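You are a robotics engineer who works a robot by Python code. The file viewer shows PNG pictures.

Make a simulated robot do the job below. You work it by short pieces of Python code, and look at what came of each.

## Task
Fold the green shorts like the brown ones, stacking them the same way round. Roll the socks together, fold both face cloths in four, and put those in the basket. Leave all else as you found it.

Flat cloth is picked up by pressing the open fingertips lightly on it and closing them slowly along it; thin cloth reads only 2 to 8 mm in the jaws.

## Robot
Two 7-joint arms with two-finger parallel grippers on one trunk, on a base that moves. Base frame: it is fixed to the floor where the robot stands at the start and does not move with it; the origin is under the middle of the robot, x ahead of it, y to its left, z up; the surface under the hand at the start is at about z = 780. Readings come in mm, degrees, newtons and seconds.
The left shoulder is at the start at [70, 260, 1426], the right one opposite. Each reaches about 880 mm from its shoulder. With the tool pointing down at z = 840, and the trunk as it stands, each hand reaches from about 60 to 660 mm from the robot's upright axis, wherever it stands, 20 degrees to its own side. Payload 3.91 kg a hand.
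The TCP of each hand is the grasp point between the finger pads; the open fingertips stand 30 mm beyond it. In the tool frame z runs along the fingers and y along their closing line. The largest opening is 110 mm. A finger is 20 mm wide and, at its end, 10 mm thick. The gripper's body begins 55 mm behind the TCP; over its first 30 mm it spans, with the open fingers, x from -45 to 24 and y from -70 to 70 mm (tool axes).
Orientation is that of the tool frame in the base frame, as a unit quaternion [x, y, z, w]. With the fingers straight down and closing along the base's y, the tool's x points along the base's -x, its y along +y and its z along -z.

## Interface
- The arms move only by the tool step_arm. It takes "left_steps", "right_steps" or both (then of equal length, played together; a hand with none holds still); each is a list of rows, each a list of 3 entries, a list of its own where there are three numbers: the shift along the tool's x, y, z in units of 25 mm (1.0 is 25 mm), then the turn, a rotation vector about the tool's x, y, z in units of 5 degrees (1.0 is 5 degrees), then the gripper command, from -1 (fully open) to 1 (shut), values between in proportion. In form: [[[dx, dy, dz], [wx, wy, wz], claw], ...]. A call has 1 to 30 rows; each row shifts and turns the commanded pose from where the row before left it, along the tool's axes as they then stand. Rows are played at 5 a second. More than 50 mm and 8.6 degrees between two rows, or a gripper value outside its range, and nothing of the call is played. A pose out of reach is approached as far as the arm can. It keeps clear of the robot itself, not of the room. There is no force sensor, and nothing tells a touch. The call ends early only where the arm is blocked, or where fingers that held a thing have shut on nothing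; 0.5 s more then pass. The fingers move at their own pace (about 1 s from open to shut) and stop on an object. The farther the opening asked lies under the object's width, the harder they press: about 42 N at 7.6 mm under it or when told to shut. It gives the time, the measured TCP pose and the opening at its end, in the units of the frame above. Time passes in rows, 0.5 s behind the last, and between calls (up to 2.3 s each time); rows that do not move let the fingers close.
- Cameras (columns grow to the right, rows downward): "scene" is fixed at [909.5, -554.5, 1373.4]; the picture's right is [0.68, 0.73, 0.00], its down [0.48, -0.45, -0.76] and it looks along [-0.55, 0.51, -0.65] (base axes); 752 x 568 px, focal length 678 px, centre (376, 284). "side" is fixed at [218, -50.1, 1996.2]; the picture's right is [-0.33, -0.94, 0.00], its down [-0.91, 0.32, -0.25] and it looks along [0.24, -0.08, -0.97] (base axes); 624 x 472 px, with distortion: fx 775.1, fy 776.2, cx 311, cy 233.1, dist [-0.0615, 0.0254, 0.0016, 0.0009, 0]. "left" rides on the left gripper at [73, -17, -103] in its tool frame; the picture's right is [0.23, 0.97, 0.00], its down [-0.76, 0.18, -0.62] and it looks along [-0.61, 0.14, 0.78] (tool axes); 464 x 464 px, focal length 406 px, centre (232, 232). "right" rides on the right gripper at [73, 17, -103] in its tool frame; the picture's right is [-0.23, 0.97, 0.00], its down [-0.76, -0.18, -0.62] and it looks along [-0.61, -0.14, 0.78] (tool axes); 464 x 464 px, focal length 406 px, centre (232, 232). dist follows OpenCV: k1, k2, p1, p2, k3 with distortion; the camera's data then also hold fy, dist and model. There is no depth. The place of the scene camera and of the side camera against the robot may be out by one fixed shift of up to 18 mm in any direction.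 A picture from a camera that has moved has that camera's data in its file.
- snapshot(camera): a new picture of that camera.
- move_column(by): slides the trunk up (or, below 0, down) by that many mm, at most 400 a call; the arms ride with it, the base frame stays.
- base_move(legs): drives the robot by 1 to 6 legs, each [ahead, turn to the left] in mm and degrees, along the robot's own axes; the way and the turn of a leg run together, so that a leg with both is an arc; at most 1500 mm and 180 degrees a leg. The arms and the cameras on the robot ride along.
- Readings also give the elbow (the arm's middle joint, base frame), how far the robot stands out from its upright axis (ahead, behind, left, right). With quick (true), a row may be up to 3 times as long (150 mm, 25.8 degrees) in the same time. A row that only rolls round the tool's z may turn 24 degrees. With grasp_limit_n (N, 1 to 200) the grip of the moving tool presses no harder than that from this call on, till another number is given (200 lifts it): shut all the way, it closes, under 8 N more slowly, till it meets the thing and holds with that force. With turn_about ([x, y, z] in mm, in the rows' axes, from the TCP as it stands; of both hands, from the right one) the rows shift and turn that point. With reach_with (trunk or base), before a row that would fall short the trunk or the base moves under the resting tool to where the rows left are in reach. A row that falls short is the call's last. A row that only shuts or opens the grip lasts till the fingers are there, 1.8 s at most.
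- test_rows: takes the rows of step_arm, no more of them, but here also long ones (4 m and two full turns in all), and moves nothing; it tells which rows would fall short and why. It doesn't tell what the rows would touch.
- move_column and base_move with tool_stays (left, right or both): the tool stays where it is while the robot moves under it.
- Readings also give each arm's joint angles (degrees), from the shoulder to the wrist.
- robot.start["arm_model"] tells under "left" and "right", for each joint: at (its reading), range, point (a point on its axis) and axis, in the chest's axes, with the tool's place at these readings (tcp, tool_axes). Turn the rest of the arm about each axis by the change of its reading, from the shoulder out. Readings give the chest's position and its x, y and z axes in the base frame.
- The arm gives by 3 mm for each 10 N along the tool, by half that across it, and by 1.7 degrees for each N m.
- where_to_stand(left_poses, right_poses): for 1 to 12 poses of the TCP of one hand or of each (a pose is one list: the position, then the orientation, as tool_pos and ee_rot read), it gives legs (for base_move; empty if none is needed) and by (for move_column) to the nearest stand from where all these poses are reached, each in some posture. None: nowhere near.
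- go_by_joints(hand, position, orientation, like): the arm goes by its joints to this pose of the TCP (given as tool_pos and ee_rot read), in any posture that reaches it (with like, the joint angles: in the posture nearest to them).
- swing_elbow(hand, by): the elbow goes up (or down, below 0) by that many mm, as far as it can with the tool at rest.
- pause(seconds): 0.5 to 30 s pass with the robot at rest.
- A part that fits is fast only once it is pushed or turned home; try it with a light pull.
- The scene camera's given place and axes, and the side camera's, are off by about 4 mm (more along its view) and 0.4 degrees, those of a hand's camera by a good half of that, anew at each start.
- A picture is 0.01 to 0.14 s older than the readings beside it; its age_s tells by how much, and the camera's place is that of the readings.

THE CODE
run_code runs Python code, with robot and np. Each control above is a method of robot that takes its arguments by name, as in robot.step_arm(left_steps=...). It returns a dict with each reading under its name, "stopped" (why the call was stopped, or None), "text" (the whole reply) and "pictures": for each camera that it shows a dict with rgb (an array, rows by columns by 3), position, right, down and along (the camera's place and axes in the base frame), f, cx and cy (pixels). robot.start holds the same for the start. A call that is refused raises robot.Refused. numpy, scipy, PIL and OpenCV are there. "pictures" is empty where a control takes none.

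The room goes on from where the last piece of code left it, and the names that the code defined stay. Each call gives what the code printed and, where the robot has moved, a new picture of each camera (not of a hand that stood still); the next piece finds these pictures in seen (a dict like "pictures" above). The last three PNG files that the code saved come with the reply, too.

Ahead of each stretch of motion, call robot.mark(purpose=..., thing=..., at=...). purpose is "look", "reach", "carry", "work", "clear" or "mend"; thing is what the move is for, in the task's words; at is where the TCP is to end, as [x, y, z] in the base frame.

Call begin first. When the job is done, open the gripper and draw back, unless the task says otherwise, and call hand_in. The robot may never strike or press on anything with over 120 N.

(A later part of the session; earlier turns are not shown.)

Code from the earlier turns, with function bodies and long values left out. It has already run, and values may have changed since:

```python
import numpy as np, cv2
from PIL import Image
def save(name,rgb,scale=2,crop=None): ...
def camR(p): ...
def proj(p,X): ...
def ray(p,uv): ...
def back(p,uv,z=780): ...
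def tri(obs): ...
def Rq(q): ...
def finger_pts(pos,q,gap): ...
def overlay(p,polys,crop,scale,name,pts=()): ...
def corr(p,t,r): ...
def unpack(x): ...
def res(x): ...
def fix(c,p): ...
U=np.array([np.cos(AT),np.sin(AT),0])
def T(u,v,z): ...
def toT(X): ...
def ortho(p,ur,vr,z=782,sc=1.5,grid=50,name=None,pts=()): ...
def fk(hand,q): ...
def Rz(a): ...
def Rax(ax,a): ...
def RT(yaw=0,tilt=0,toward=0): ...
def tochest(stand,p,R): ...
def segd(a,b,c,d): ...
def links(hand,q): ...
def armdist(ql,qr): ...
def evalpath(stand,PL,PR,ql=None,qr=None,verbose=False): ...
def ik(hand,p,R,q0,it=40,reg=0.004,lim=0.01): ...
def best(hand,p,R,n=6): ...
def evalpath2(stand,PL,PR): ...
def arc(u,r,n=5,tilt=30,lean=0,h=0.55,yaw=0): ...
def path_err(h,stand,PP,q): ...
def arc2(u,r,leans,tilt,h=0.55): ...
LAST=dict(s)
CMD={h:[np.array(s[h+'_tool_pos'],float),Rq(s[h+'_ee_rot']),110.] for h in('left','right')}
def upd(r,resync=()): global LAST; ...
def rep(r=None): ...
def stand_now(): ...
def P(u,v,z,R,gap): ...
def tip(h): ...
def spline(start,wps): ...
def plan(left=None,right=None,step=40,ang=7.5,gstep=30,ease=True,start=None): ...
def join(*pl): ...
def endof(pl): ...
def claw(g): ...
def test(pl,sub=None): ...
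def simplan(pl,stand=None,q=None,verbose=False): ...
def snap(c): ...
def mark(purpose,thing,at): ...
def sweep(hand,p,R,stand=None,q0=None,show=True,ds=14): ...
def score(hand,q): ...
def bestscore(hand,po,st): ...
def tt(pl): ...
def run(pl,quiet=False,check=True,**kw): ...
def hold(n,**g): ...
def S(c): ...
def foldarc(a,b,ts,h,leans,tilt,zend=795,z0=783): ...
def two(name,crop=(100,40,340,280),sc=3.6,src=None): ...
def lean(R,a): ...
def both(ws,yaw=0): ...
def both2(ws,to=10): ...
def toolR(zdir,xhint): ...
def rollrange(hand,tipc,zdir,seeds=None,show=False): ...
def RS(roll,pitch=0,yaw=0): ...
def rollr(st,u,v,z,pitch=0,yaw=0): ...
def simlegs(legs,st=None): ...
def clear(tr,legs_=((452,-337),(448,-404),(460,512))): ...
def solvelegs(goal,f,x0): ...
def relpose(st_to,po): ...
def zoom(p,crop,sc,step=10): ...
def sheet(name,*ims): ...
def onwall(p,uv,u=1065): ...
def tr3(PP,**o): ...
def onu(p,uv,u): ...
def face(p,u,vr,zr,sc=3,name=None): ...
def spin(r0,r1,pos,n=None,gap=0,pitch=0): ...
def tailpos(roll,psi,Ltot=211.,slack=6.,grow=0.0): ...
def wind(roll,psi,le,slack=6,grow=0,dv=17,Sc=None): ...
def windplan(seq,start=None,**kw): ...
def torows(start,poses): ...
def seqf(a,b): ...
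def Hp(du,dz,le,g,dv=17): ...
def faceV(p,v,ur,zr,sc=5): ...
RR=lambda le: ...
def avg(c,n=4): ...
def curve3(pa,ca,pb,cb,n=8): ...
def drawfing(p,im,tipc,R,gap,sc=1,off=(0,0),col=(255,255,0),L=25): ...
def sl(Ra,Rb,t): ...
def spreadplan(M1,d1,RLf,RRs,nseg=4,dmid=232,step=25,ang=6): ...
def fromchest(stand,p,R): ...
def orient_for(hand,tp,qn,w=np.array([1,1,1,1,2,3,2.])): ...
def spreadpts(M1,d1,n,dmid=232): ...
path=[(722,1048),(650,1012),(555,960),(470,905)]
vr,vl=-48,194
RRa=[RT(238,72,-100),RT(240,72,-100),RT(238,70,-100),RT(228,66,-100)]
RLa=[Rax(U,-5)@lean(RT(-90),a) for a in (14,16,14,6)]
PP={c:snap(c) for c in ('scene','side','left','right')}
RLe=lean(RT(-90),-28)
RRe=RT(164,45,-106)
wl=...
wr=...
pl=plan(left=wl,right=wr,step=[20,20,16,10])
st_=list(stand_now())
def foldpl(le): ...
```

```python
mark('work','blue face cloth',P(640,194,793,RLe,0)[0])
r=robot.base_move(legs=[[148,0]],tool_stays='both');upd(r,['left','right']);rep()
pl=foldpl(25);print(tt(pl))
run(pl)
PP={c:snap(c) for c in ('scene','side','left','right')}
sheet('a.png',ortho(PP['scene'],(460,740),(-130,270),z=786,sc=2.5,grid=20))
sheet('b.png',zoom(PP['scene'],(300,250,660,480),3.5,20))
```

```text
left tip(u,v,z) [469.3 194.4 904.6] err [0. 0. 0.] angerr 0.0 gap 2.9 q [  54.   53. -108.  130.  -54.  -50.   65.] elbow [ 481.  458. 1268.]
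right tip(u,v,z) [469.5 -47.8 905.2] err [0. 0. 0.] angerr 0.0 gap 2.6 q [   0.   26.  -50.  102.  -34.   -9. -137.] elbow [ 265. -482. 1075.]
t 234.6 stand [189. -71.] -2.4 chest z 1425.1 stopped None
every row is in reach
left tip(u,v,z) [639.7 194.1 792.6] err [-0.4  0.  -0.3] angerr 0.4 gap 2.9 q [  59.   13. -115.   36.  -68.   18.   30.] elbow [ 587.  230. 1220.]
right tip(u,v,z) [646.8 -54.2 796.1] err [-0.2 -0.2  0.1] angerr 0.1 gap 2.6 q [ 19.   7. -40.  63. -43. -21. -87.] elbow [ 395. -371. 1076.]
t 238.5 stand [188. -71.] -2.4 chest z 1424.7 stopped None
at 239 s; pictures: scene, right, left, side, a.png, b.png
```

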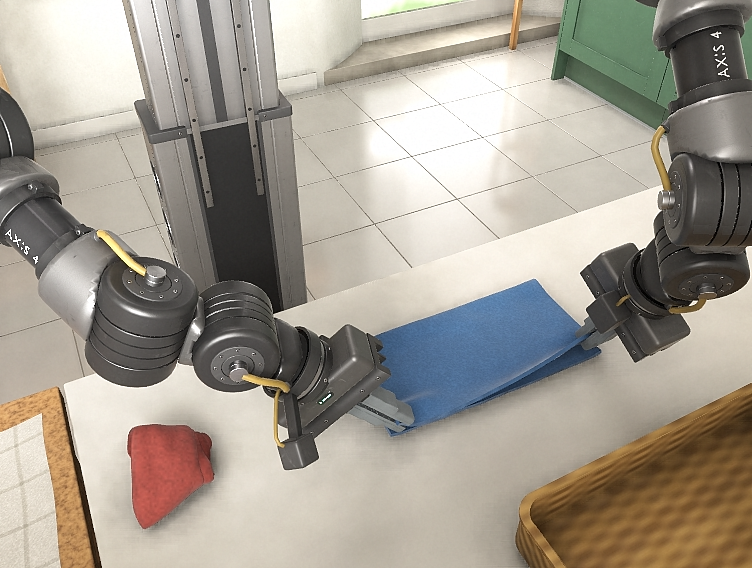

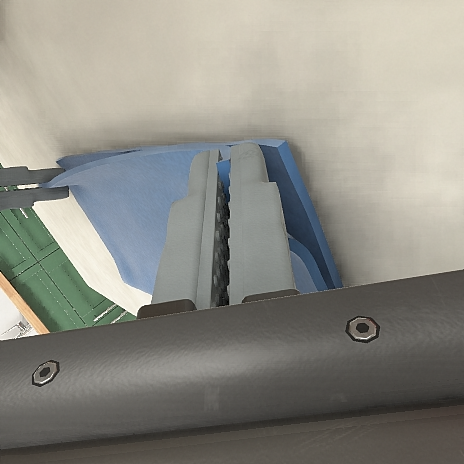

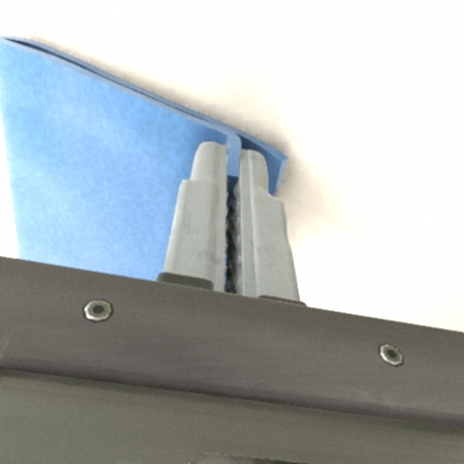

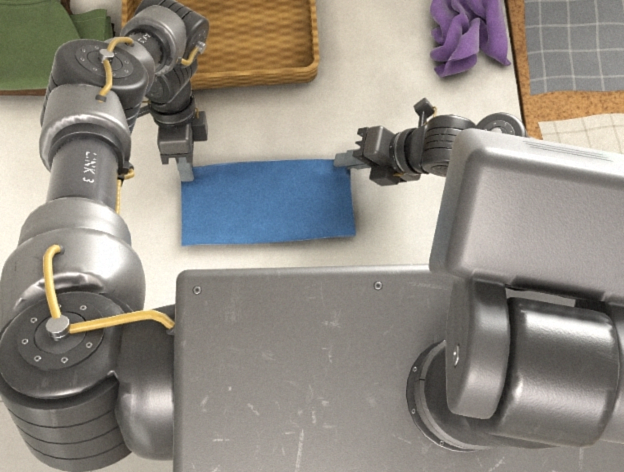

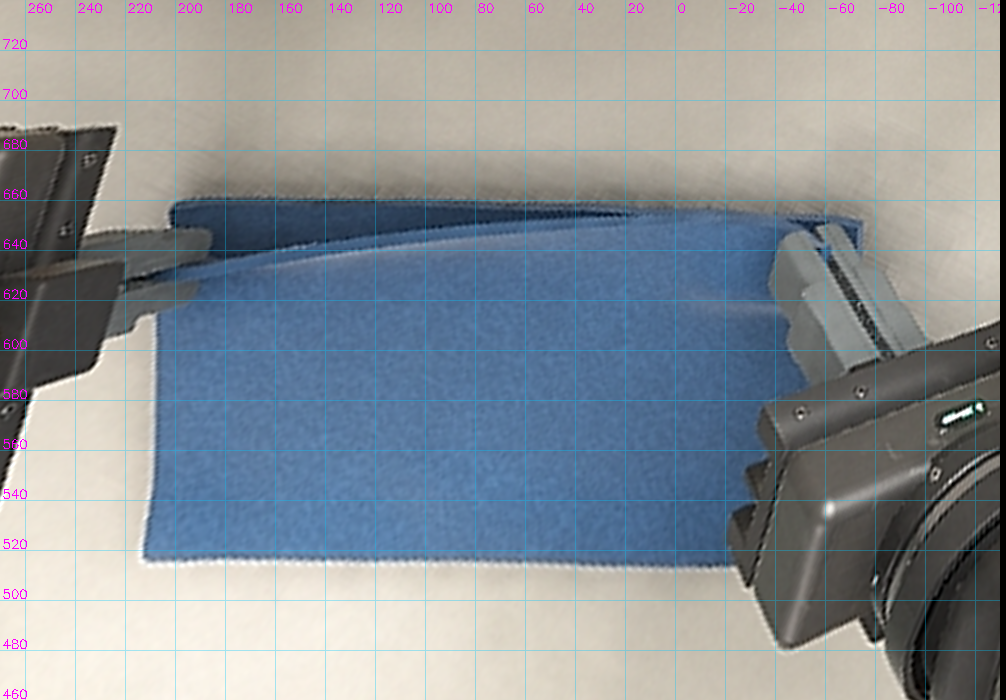

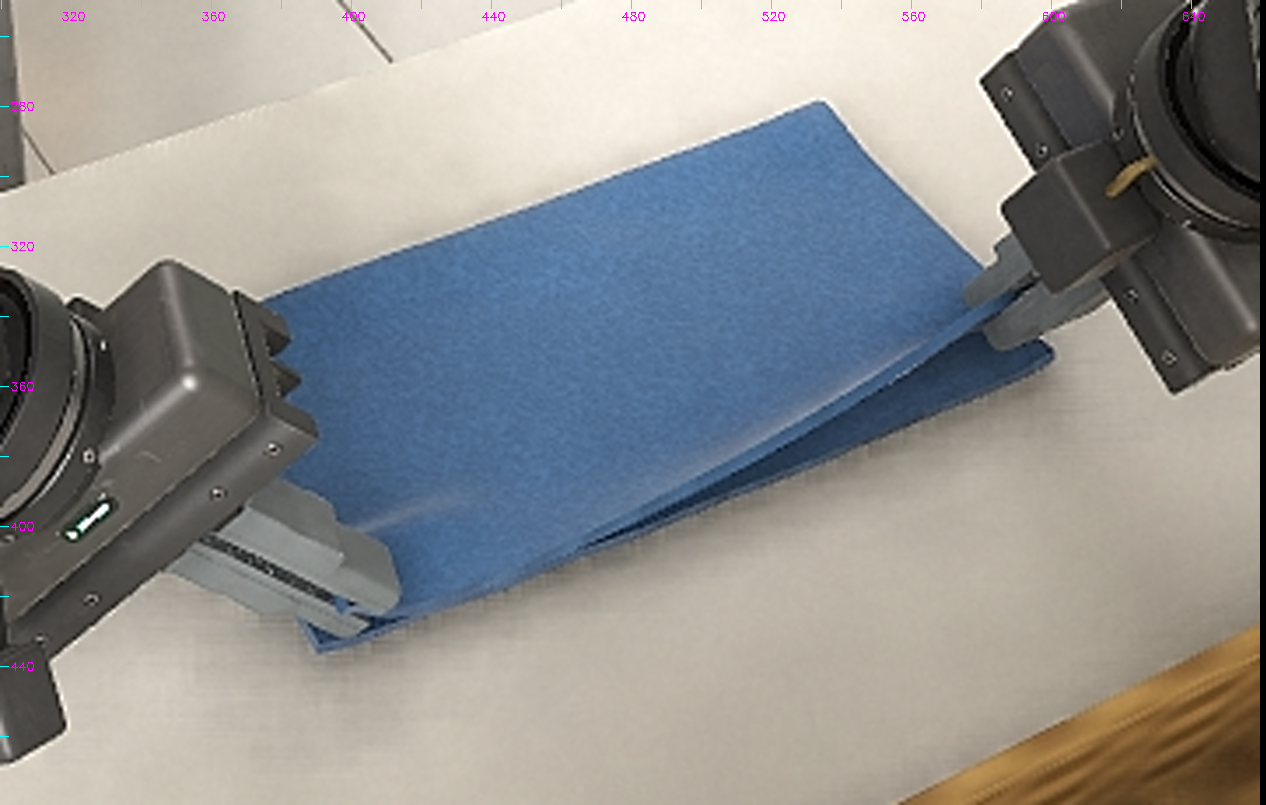

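```python
def under_release(h,gap,slide,n_up=None):
    "open with the lower finger kept still, then slide by 'slide' (table axes)"
    R_=CMD[h][1];y=toT(R_[:,1]);y=y*np.sign(y[2]);t_=tip(h)+y*(gap-3)/2
    return P(*t_,R_,gap),P(*(t_+np.array(slide)),R_,gap+2),t_+np.array(slide)
l1,l2,tl=under_release('left',18,(25,10,0));r1,r2,trr=under_release('right',18,(-2,-32,1))
l3=P(tl[0]-2,tl[1],tl[2]+45,lean(RT(-85),-15),30);r3=P(trr[0]+5,trr[1]-25,trr[2]+45,RT(150,35,-110),35)
l4=P(600,90,870,RT(-15),50);r4=P(720,-220,920,RT(80,20,-140),70)
l5=P(588,66,835,RT(0),52);r5=P(775,-285,935,lean(RT(20),12),100)
st0={h:(CMD[h][0],CMD[h][1],3) for h in CMD}
pl=plan(left=[l1,l2,l3,l4,l5],right=[r1,r2,r3,r4,r5],step=[4,10,25,40,35],gstep=[8,8,30,30,30],ang=8.3,start=st0,ease=False)
print(len(pl['left']),tt(pl),simplan(pl)[:2])
mark('clear','blue face cloth',l5[0]);run(pl)
PP={c:snap(c) for c in ('scene','side','left','right')}
sheet('a.png',ortho(PP['scene'],(480,700),(-110,240),z=787,sc=2.4,grid=20),ortho(PP['side'],(480,700),(-110,240),z=787,sc=2.4,grid=20))
Image.fromarray(cv2.resize(PP['right']['rgb'],None,fx=2,fy=2,interpolation=cv2.INTER_CUBIC)).save('b.png')
```

```text
25 every row is in reach (0, 314)
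left tip(u,v,z) [588.5  66.8 834.9] err [ 0.6  0.8 -0.1] angerr 0.3 gap 49.9 q [ 52.  23. -94.  91. -70. -35. 156.] elbow [ 557.  292. 1201.]
right tip(u,v,z) [ 776.2 -284.8  934.9] err [ 1.1  0.  -0.1] angerr 0.4 gap 99.6 q [ 49.  18. -47.  69. -83. -52.  96.] elbow [ 535. -443. 1198.]
t 244.8 stand [188. -71.] -2.4 chest z 1425.1 stopped None
at 245 s; pictures: scene, right, left, side, a.png, b.png
```

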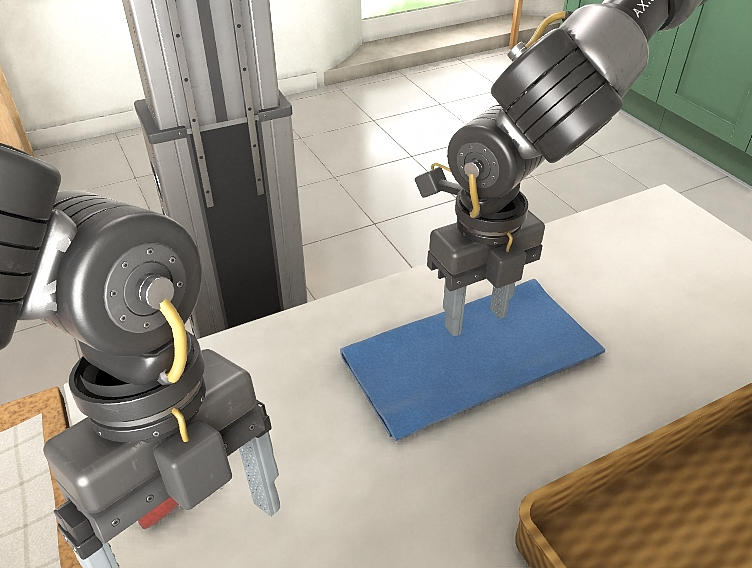

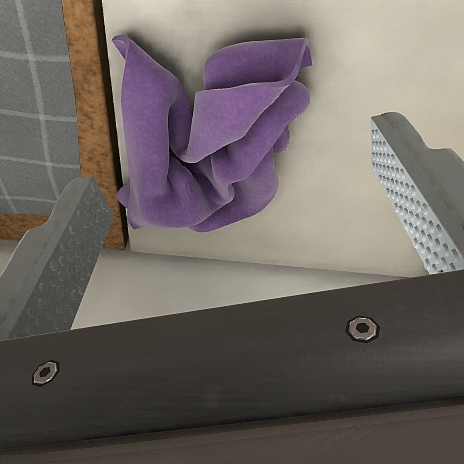

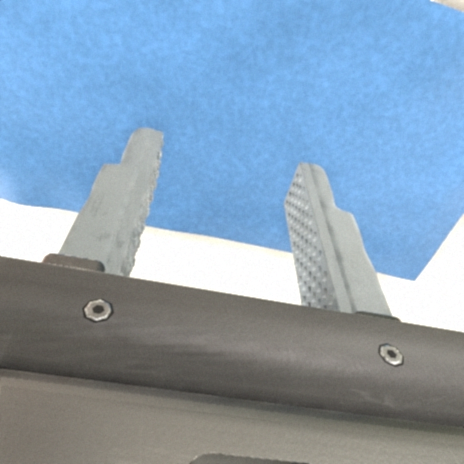

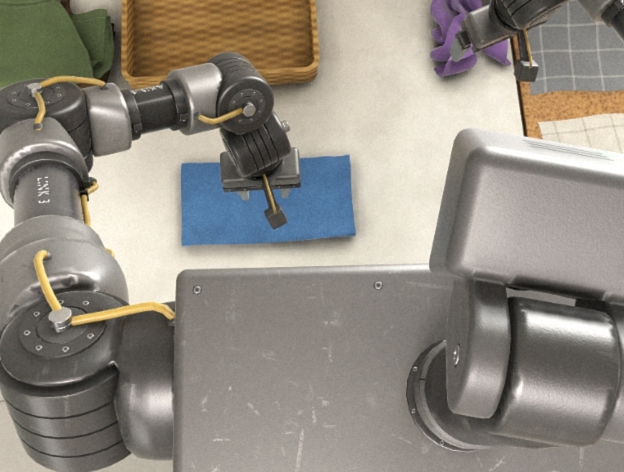

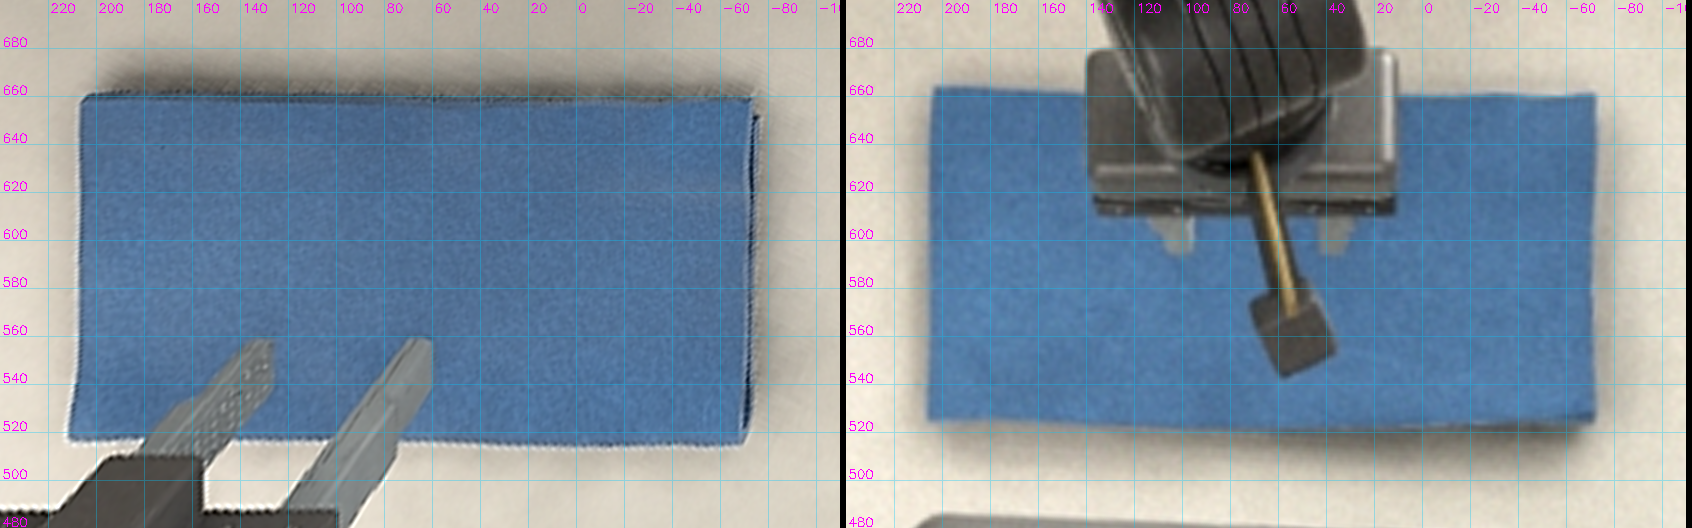

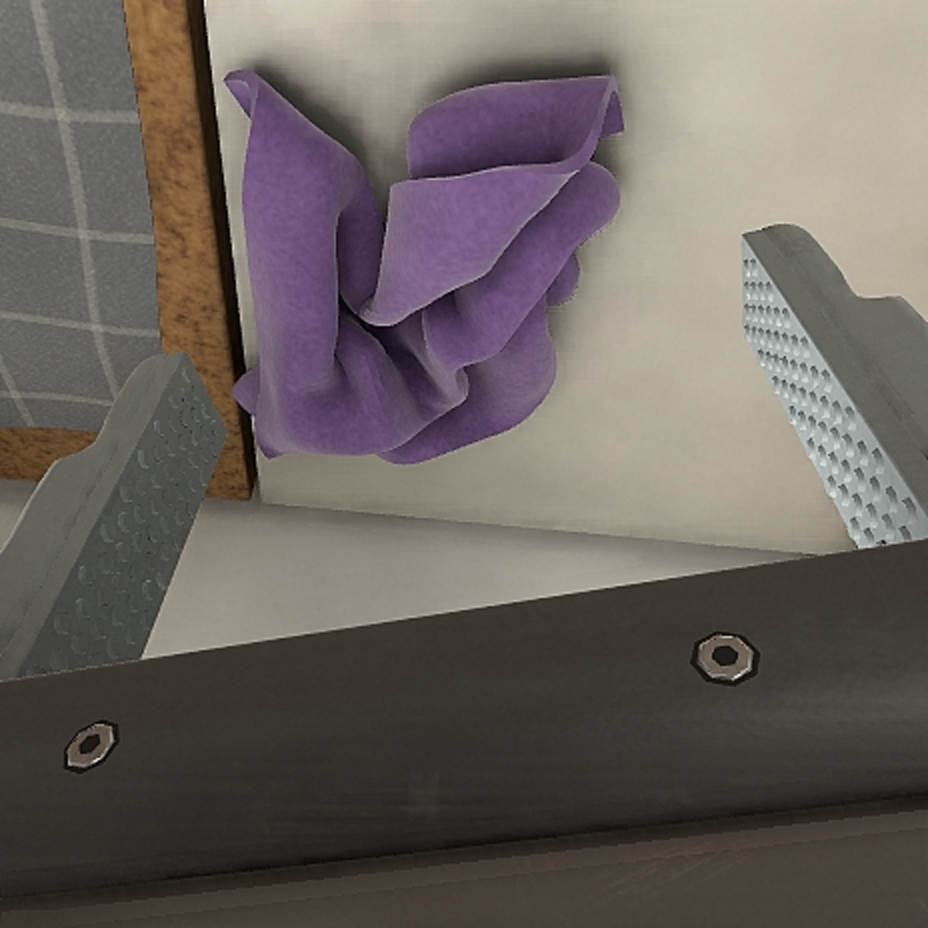

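```python
Rm=RT(0)
w1=P(590,66,797,Rm,54);w2=P(590,66,784,Rm,54)
mark('reach','blue face cloth',w2[0]);run(plan(left=[w1,w2],step=[18,5],ease=False))
w3=P(590,66,784,Rm,14);w4=P(590,66,785,Rm,0)
mark('work','blue face cloth',w4[0]);run(join(plan(left=[w3,w4],gstep=8,ease=False),{'left':[w4]}))
PP={c:snap(c) for c in ('scene','side','left')}
sheet('a.png',zoom(PP['scene'],(320,250,640,460),3,20),zoom(PP['left'],(100,20,380,300),2.2,20))
```

```text
left tip(u,v,z) [590.6  66.6 786. ] err [0.8 0.5 2. ] angerr 0.3 gap 54.0 q [ 48.  21. -95.  81. -61. -35. 145.] elbow [ 543.  279. 1179.]
right tip(u,v,z) [ 775.9 -285.1  935.2] err [ 0.8 -0.2  0.2] angerr 0.4 gap 99.6 q [ 49.  18. -47.  69. -83. -52.  96.] elbow [ 535. -443. 1198.]
t 246.1 stand [188. -71.] -2.4 chest z 1425.3 stopped None
left tip(u,v,z) [590.5  65.9 787.2] err [ 0.4 -0.2  2.2] angerr 0.4 gap 9.4 q [ 48.  21. -95.  82. -61. -35. 145.] elbow [ 542.  281. 1179.]
right tip(u,v,z) [ 775.5 -285.4  935.1] err [ 0.3 -0.5  0.1] angerr 0.4 gap 99.6 q [ 49.  18. -47.  69. -83. -52.  96.] elbow [ 535. -443. 1198.]
t 250.5 stand [188. -71.] -2.4 chest z 1425.1 stopped None
at 251 s; pictures: scene, left, side, a.png
```

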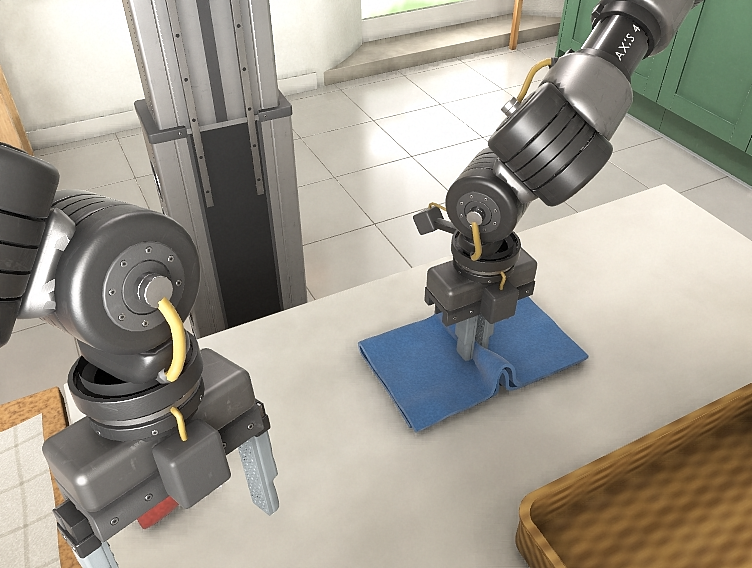

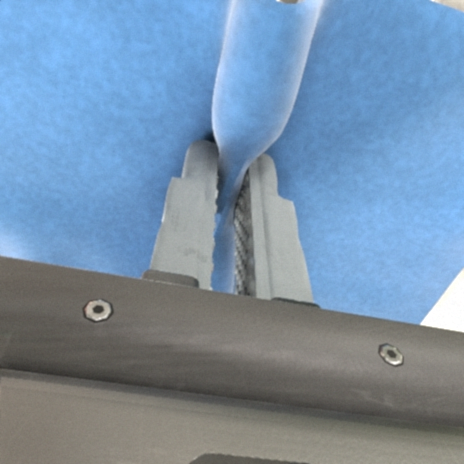

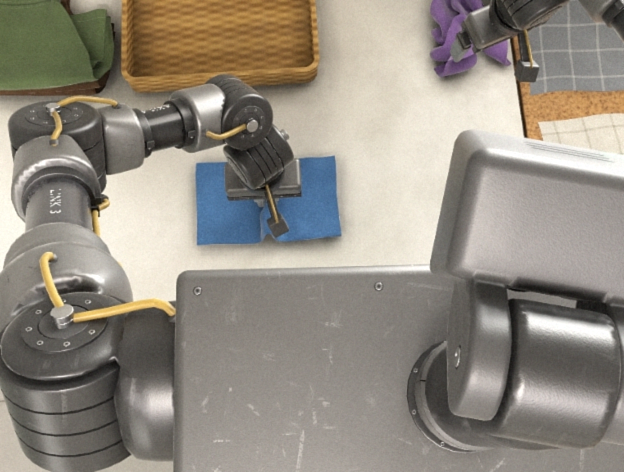

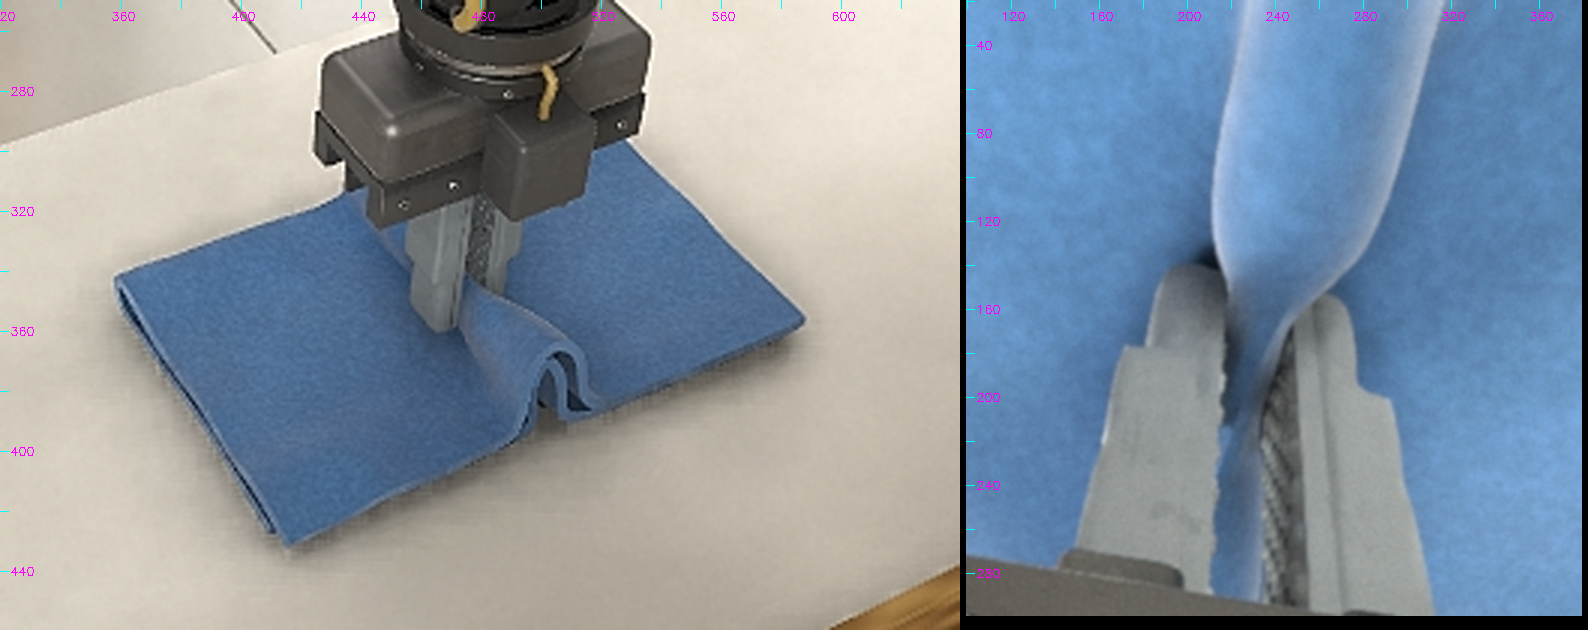

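```python
w1=P(590,70,860,Rm,0);w2=P(590,100,915,RT(0,4,90),0)
pl=plan(left=[w1,w2],step=[18,16]);print(tt(pl))
mark('work','blue face cloth',w2[0]);run(pl)
PP={c:snap(c) for c in ('scene','side','left')}
sheet('a.png',zoom(PP['scene'],(420,160,640,420),3,20),face(PP['scene'],660,(20,180),(770,950),4))
```

```text
every row is in reach
left tip(u,v,z) [589.9 101.  915.5] err [0.  0.9 0.5] angerr 0.3 gap 9.4 q [ 63.  32. -98. 109. -72. -28. 165.] elbow [ 574.  348. 1268.]
right tip(u,v,z) [ 775.9 -285.   935. ] err [ 0.7 -0.1 -0. ] angerr 0.4 gap 99.6 q [ 49.  18. -47.  69. -83. -52.  96.] elbow [ 535. -443. 1198.]
t 252.9 stand [188. -71.] -2.4 chest z 1425.1 stopped None
at 253 s; pictures: scene, left, side, a.png
```

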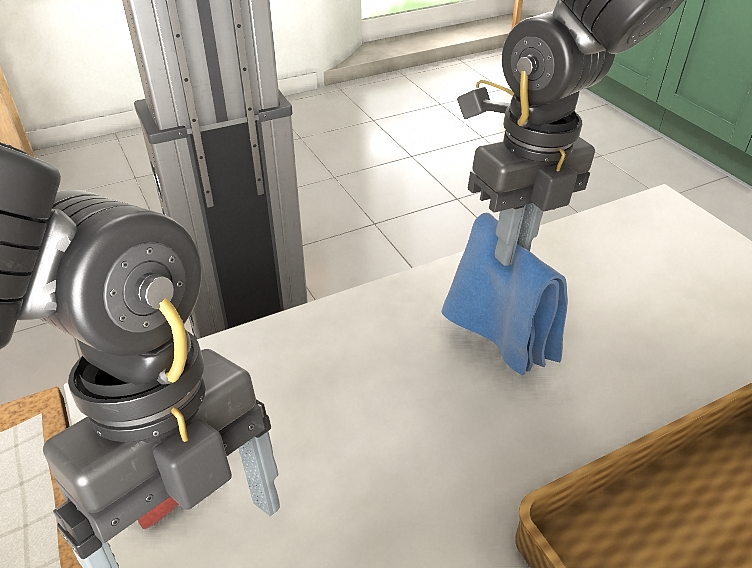

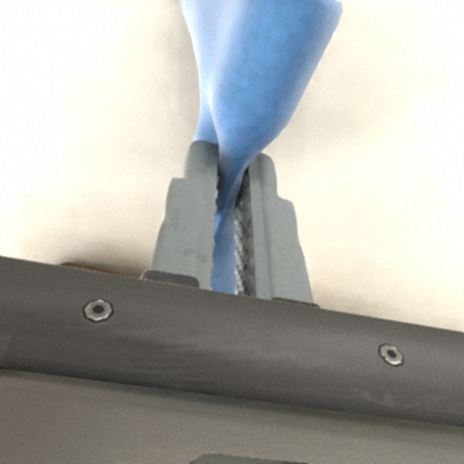

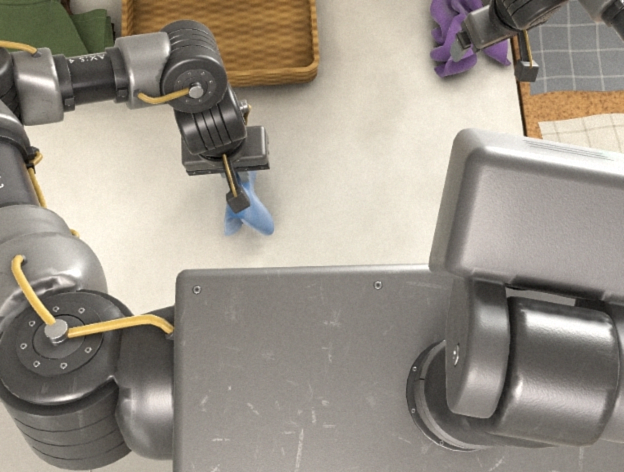

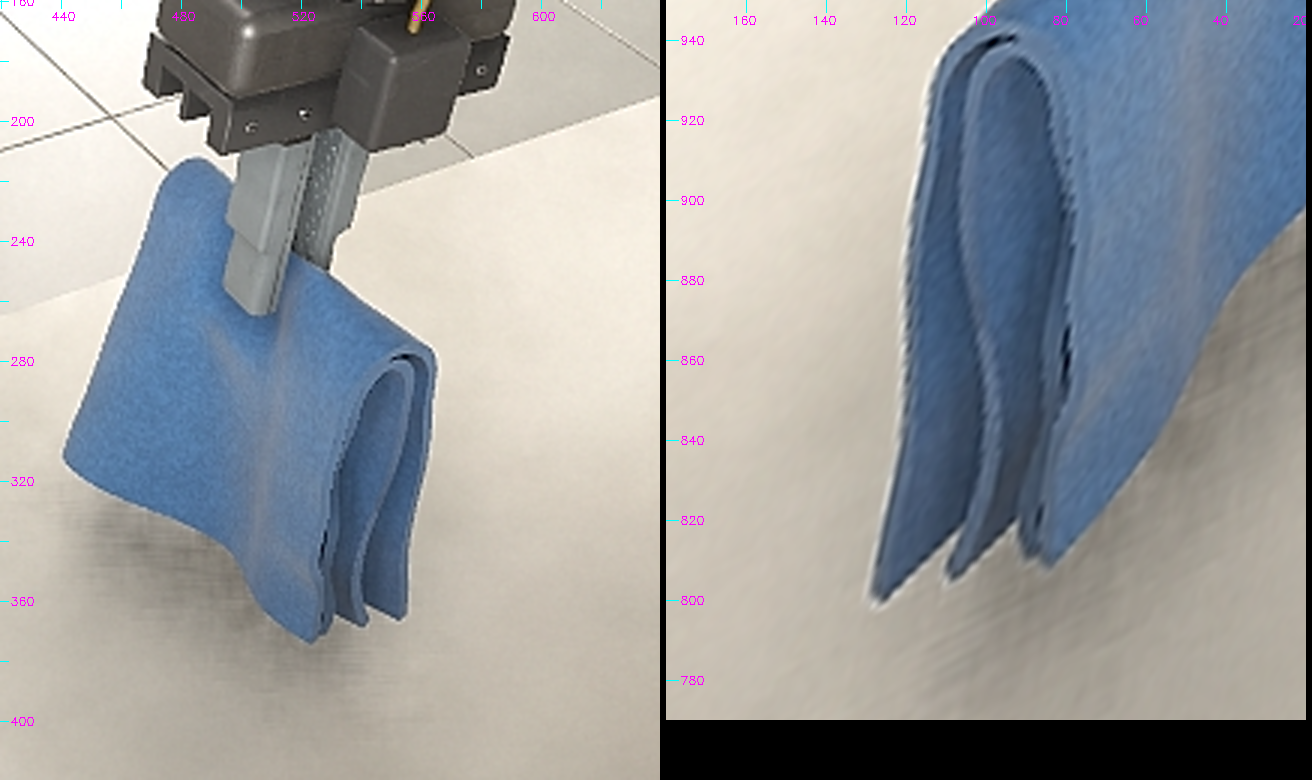

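```python
wl=[P(590,135,896,RT(0,12,90),0),P(590,190,864,RT(0,26,90),0),P(590,245,824,RT(0,40,90),0),P(590,280,794,RT(0,48,90),0)]
pl=plan(left=wl,step=[14,16,16,11]);print(tt(pl),simplan(pl)[2]['left'].round())
mark('work','blue face cloth',wl[-1][0]);run(pl)
PP={c:snap(c) for c in ('scene','side','left')}
sheet('a.png',zoom(PP['scene'],(480,200,720,400),3.5,20),ortho(PP['side'],(480,700),(130,350),z=792,sc=3,grid=20))
```

```text
every row is in reach [ 35.  48. -83.  51. -39.  43.  91.]
left tip(u,v,z) [590.7 280.6 794.8] err [0.7 0.5 0.9] angerr 0.3 gap 9.1 q [ 38.  49. -95.  54. -26.  45. 101.] elbow [ 447.  441. 1212.]
right tip(u,v,z) [ 775.9 -285.2  934.8] err [ 0.8 -0.4 -0.2] angerr 0.4 gap 99.6 q [ 48.  18. -47.  69. -83. -52.  95.] elbow [ 534. -443. 1198.]
t 260.0 stand [188. -71.] -2.4 chest z 1425.7 stopped None
at 260 s; pictures: scene, left, side, a.png
```

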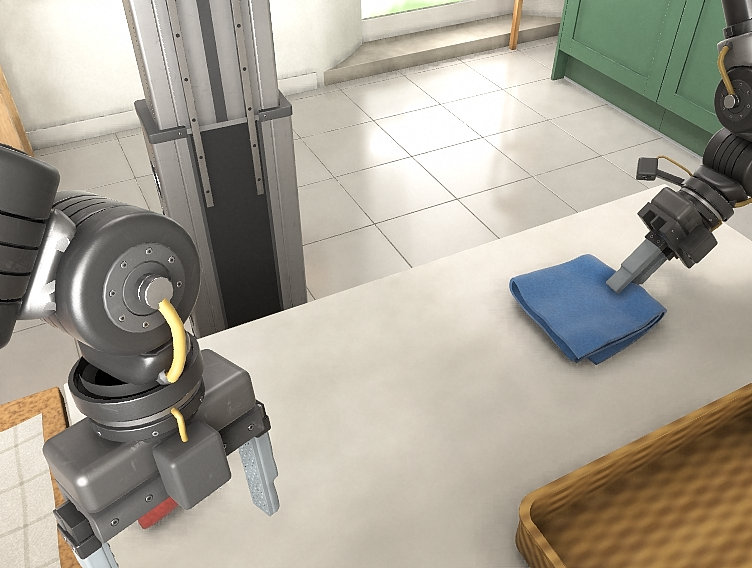

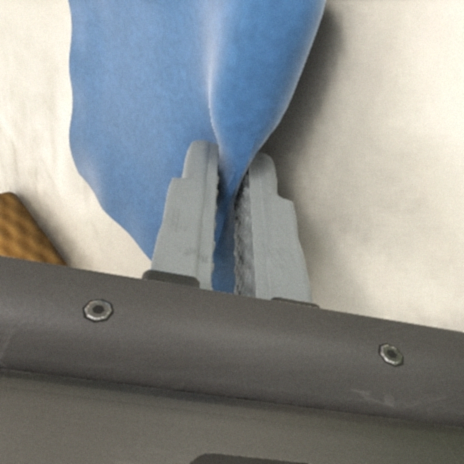

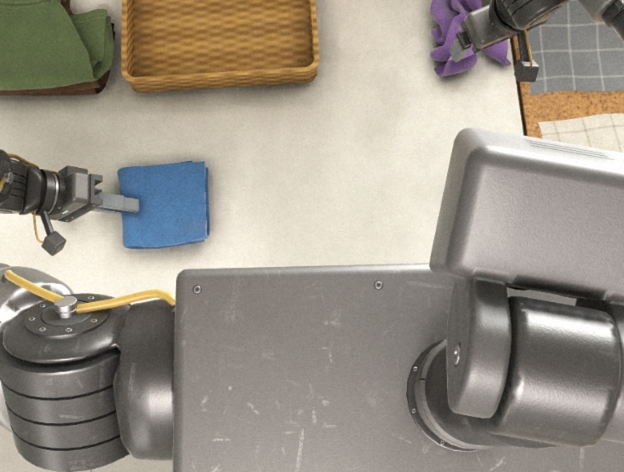

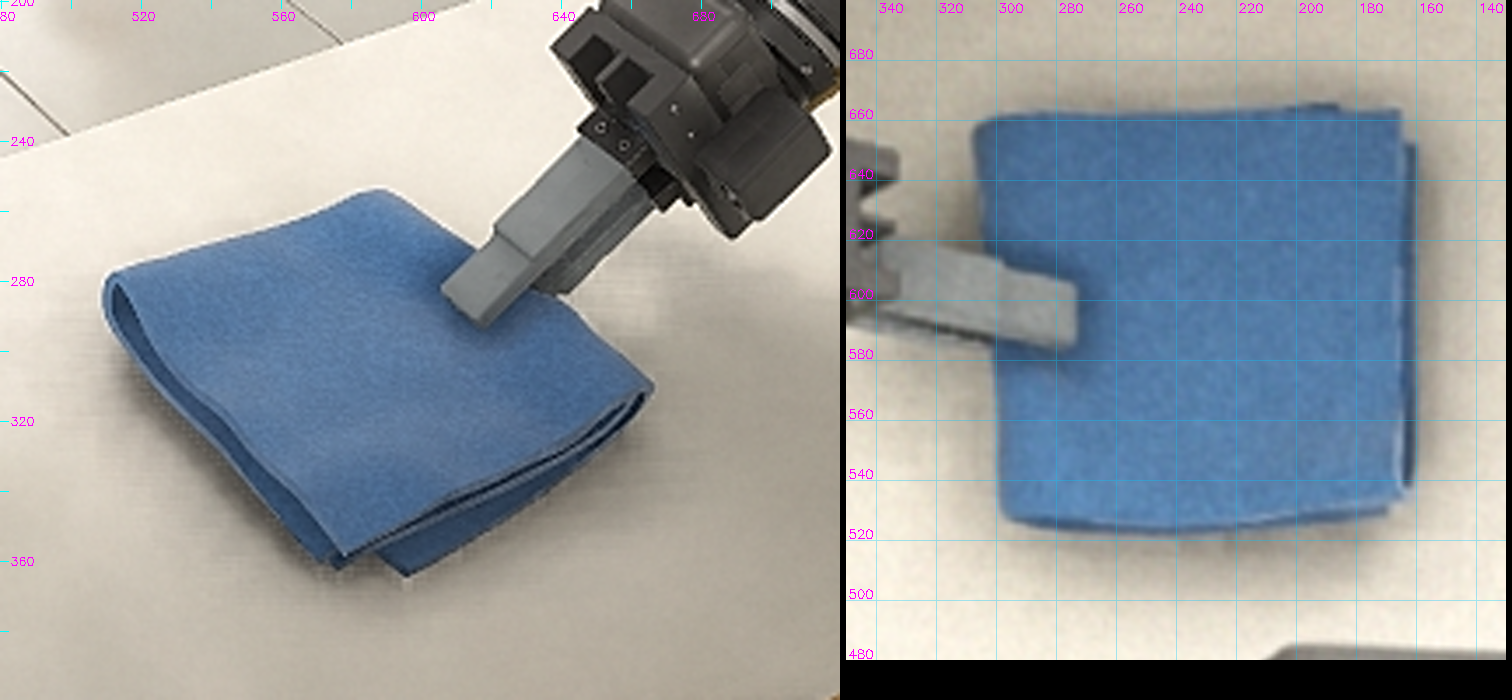

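```python
R_=CMD['left'][1];y=toT(R_[:,1]);y=y*np.sign(y[2]);t_=tip('left')+y*10
l1=P(*t_,R_,29);l2=P(*(t_+[0,40,0]),R_,32);l3=P(t_[0]+15,t_[1]+45,t_[2]+70,RT(-15,45,90),45)
pl=plan(left=[l1,l2,l3],step=[4,11,25],gstep=[8,8,30],start={'left':(CMD['left'][0],R_,9)},ease=False)
mark('clear','blue face cloth',l3[0]);run(pl)
PP={c:snap(c) for c in ('scene','side','left')}
sheet('a.png',zoom(PP['scene'],(480,220,700,390),4.5,20),ortho(PP['side'],(480,700),(130,350),z=792,sc=3,grid=20))
```

```text
left tip(u,v,z) [605.1 319.  871.9] err [0.1 0.7 0.5] angerr 0.1 gap 44.9 q [ 48.  60. -98.  69. -31.  40.  89.] elbow [ 438.  491. 1280.]
right tip(u,v,z) [ 775.8 -285.1  934.8] err [ 0.7 -0.2 -0.2] angerr 0.4 gap 99.6 q [ 48.  18. -47.  69. -83. -52.  96.] elbow [ 534. -443. 1198.]
t 262.7 stand [188. -71.] -2.4 chest z 1425.6 stopped None
at 263 s; pictures: scene, left, side, a.png
```

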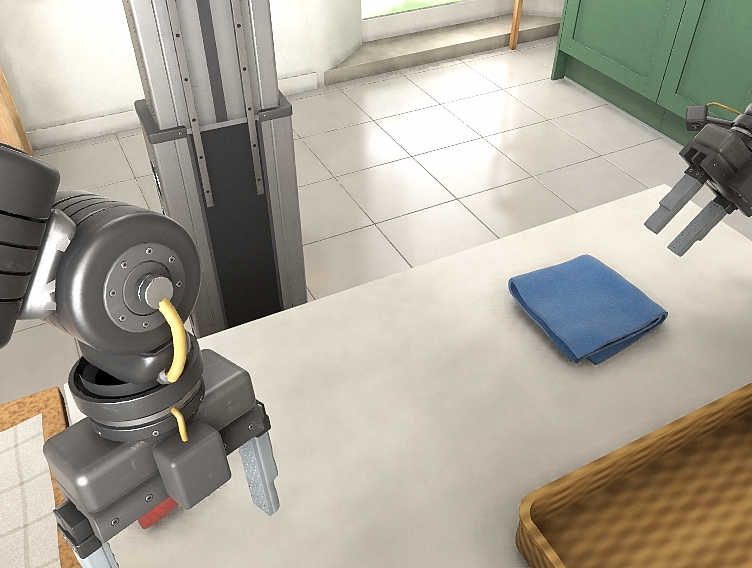

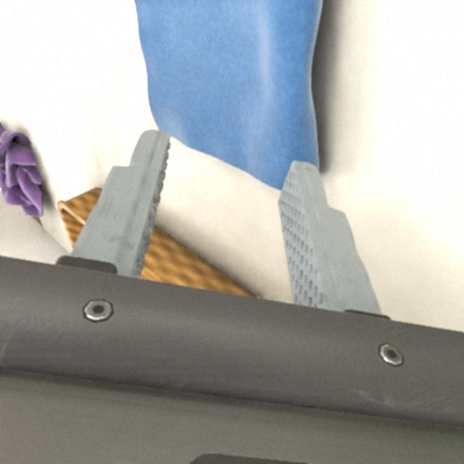

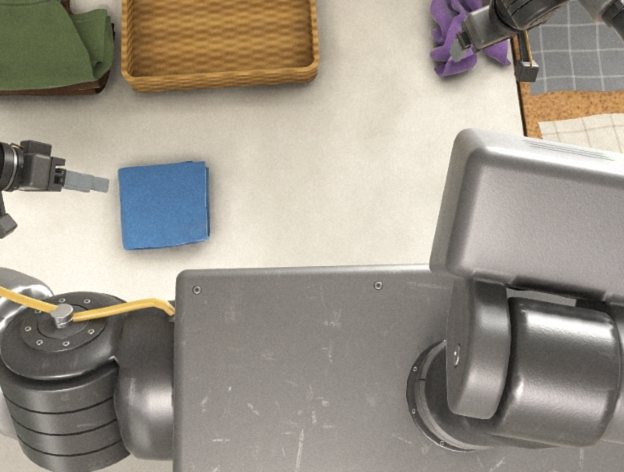

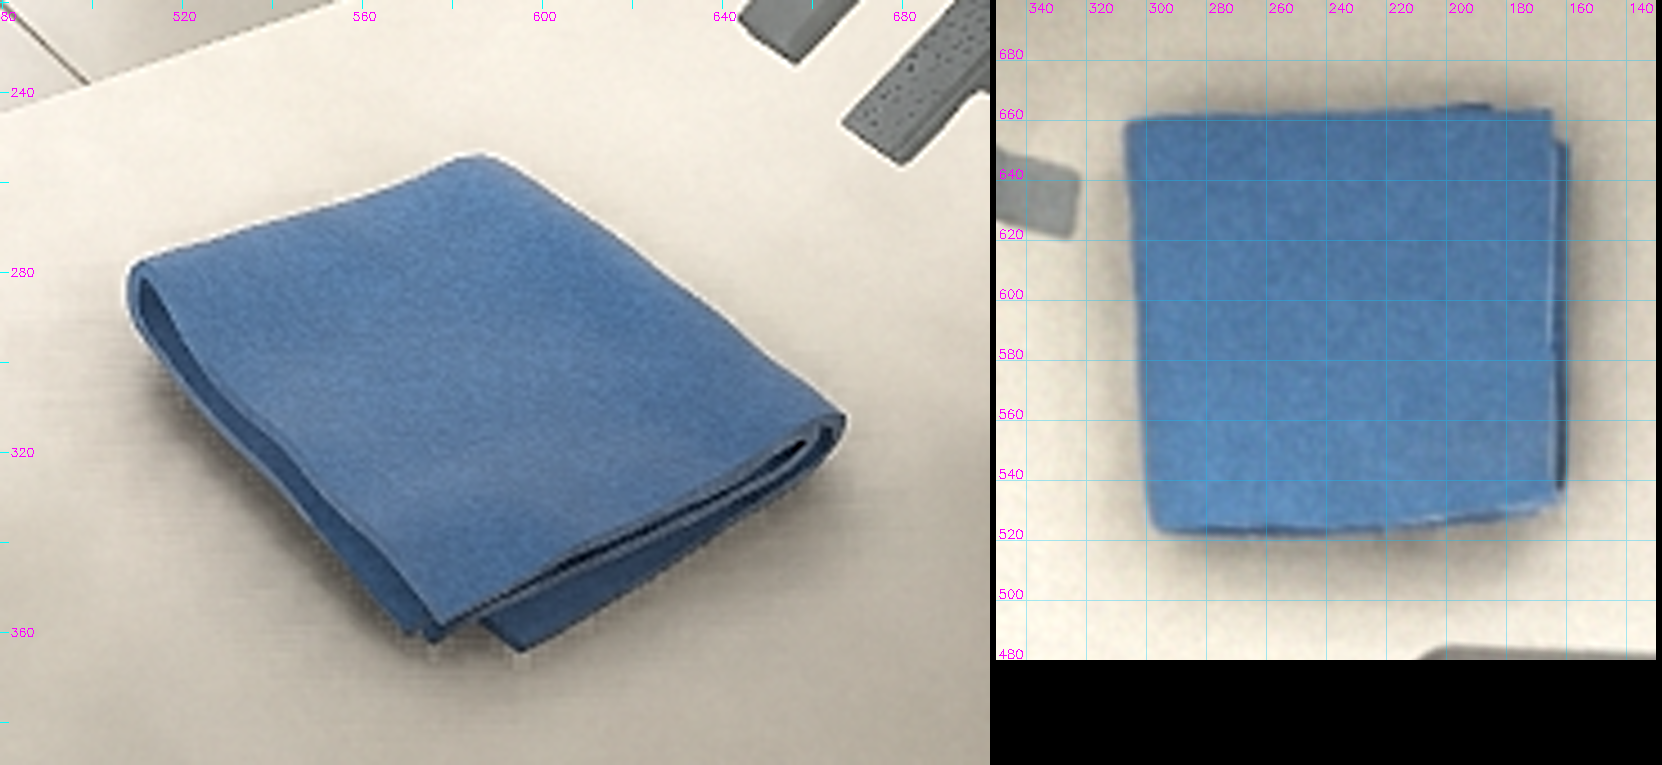

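```python
sp_=lambda u,v:tuple(proj(PP['side'],T(u,v,792)))
print('top far-right',tr3(PP,scene=(578,358),side=sp_(663,165)))
print('2nd far-right',tr3(PP,scene=(571,361),side=sp_(652,160)))
print('bottom far-right',tr3(PP,scene=(595,364),side=sp_(665,186)))
print('top near-right',tr3(PP,scene=(512,277),side=sp_(535,165)))
print('far-left top',tr3(PP,scene=(666,312),side=sp_(660,305)))
print('near-left top',tr3(PP,scene=(587,254),side=sp_(524,296)))
im=zoom(PP['scene'],(495,260,625,380),9,10).astype(float);im=(255*(im/255)**0.6).astype(np.uint8);Image.fromarray(im).save('a.png')
```

```text
top far-right (array([661., 164., 796.]), [1.0, 0.7])
2nd far-right (array([654., 160., 786.]), [0.3, 0.2])
bottom far-right (array([668., 186., 781.]), [1.2, 0.8])
top near-right (array([529., 162., 817.]), [0.3, 0.3])
far-left top (array([655., 301., 803.]), [0.9, 0.6])
near-left top (array([521., 293., 801.]), [0.4, 0.3])
at 263 s; pictures: a.png
```

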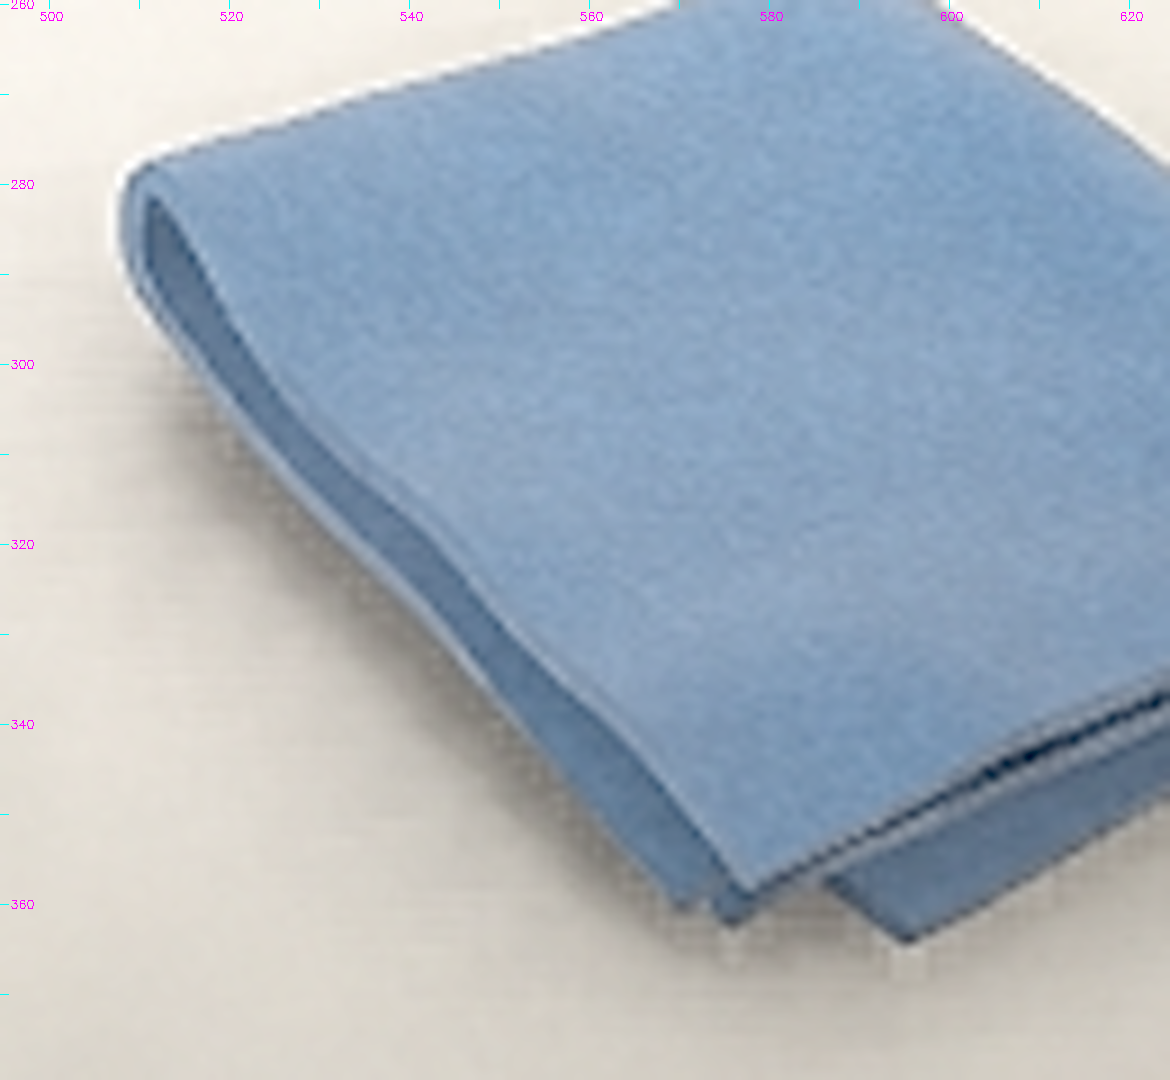

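```python
R5=snap('right');SD=snap('side')
Image.fromarray(zoom(R5,(100,20,330,245),5)).save('a.png')
Image.fromarray(zoom(SD,(415,0,535,90),9)).save('b.png')
ortho(R5,(760,1060),(-400,-180),z=800,sc=3.5,grid=20,name='c.png');
```

```text
at 263 s; pictures: a.png, b.png, c.png
```

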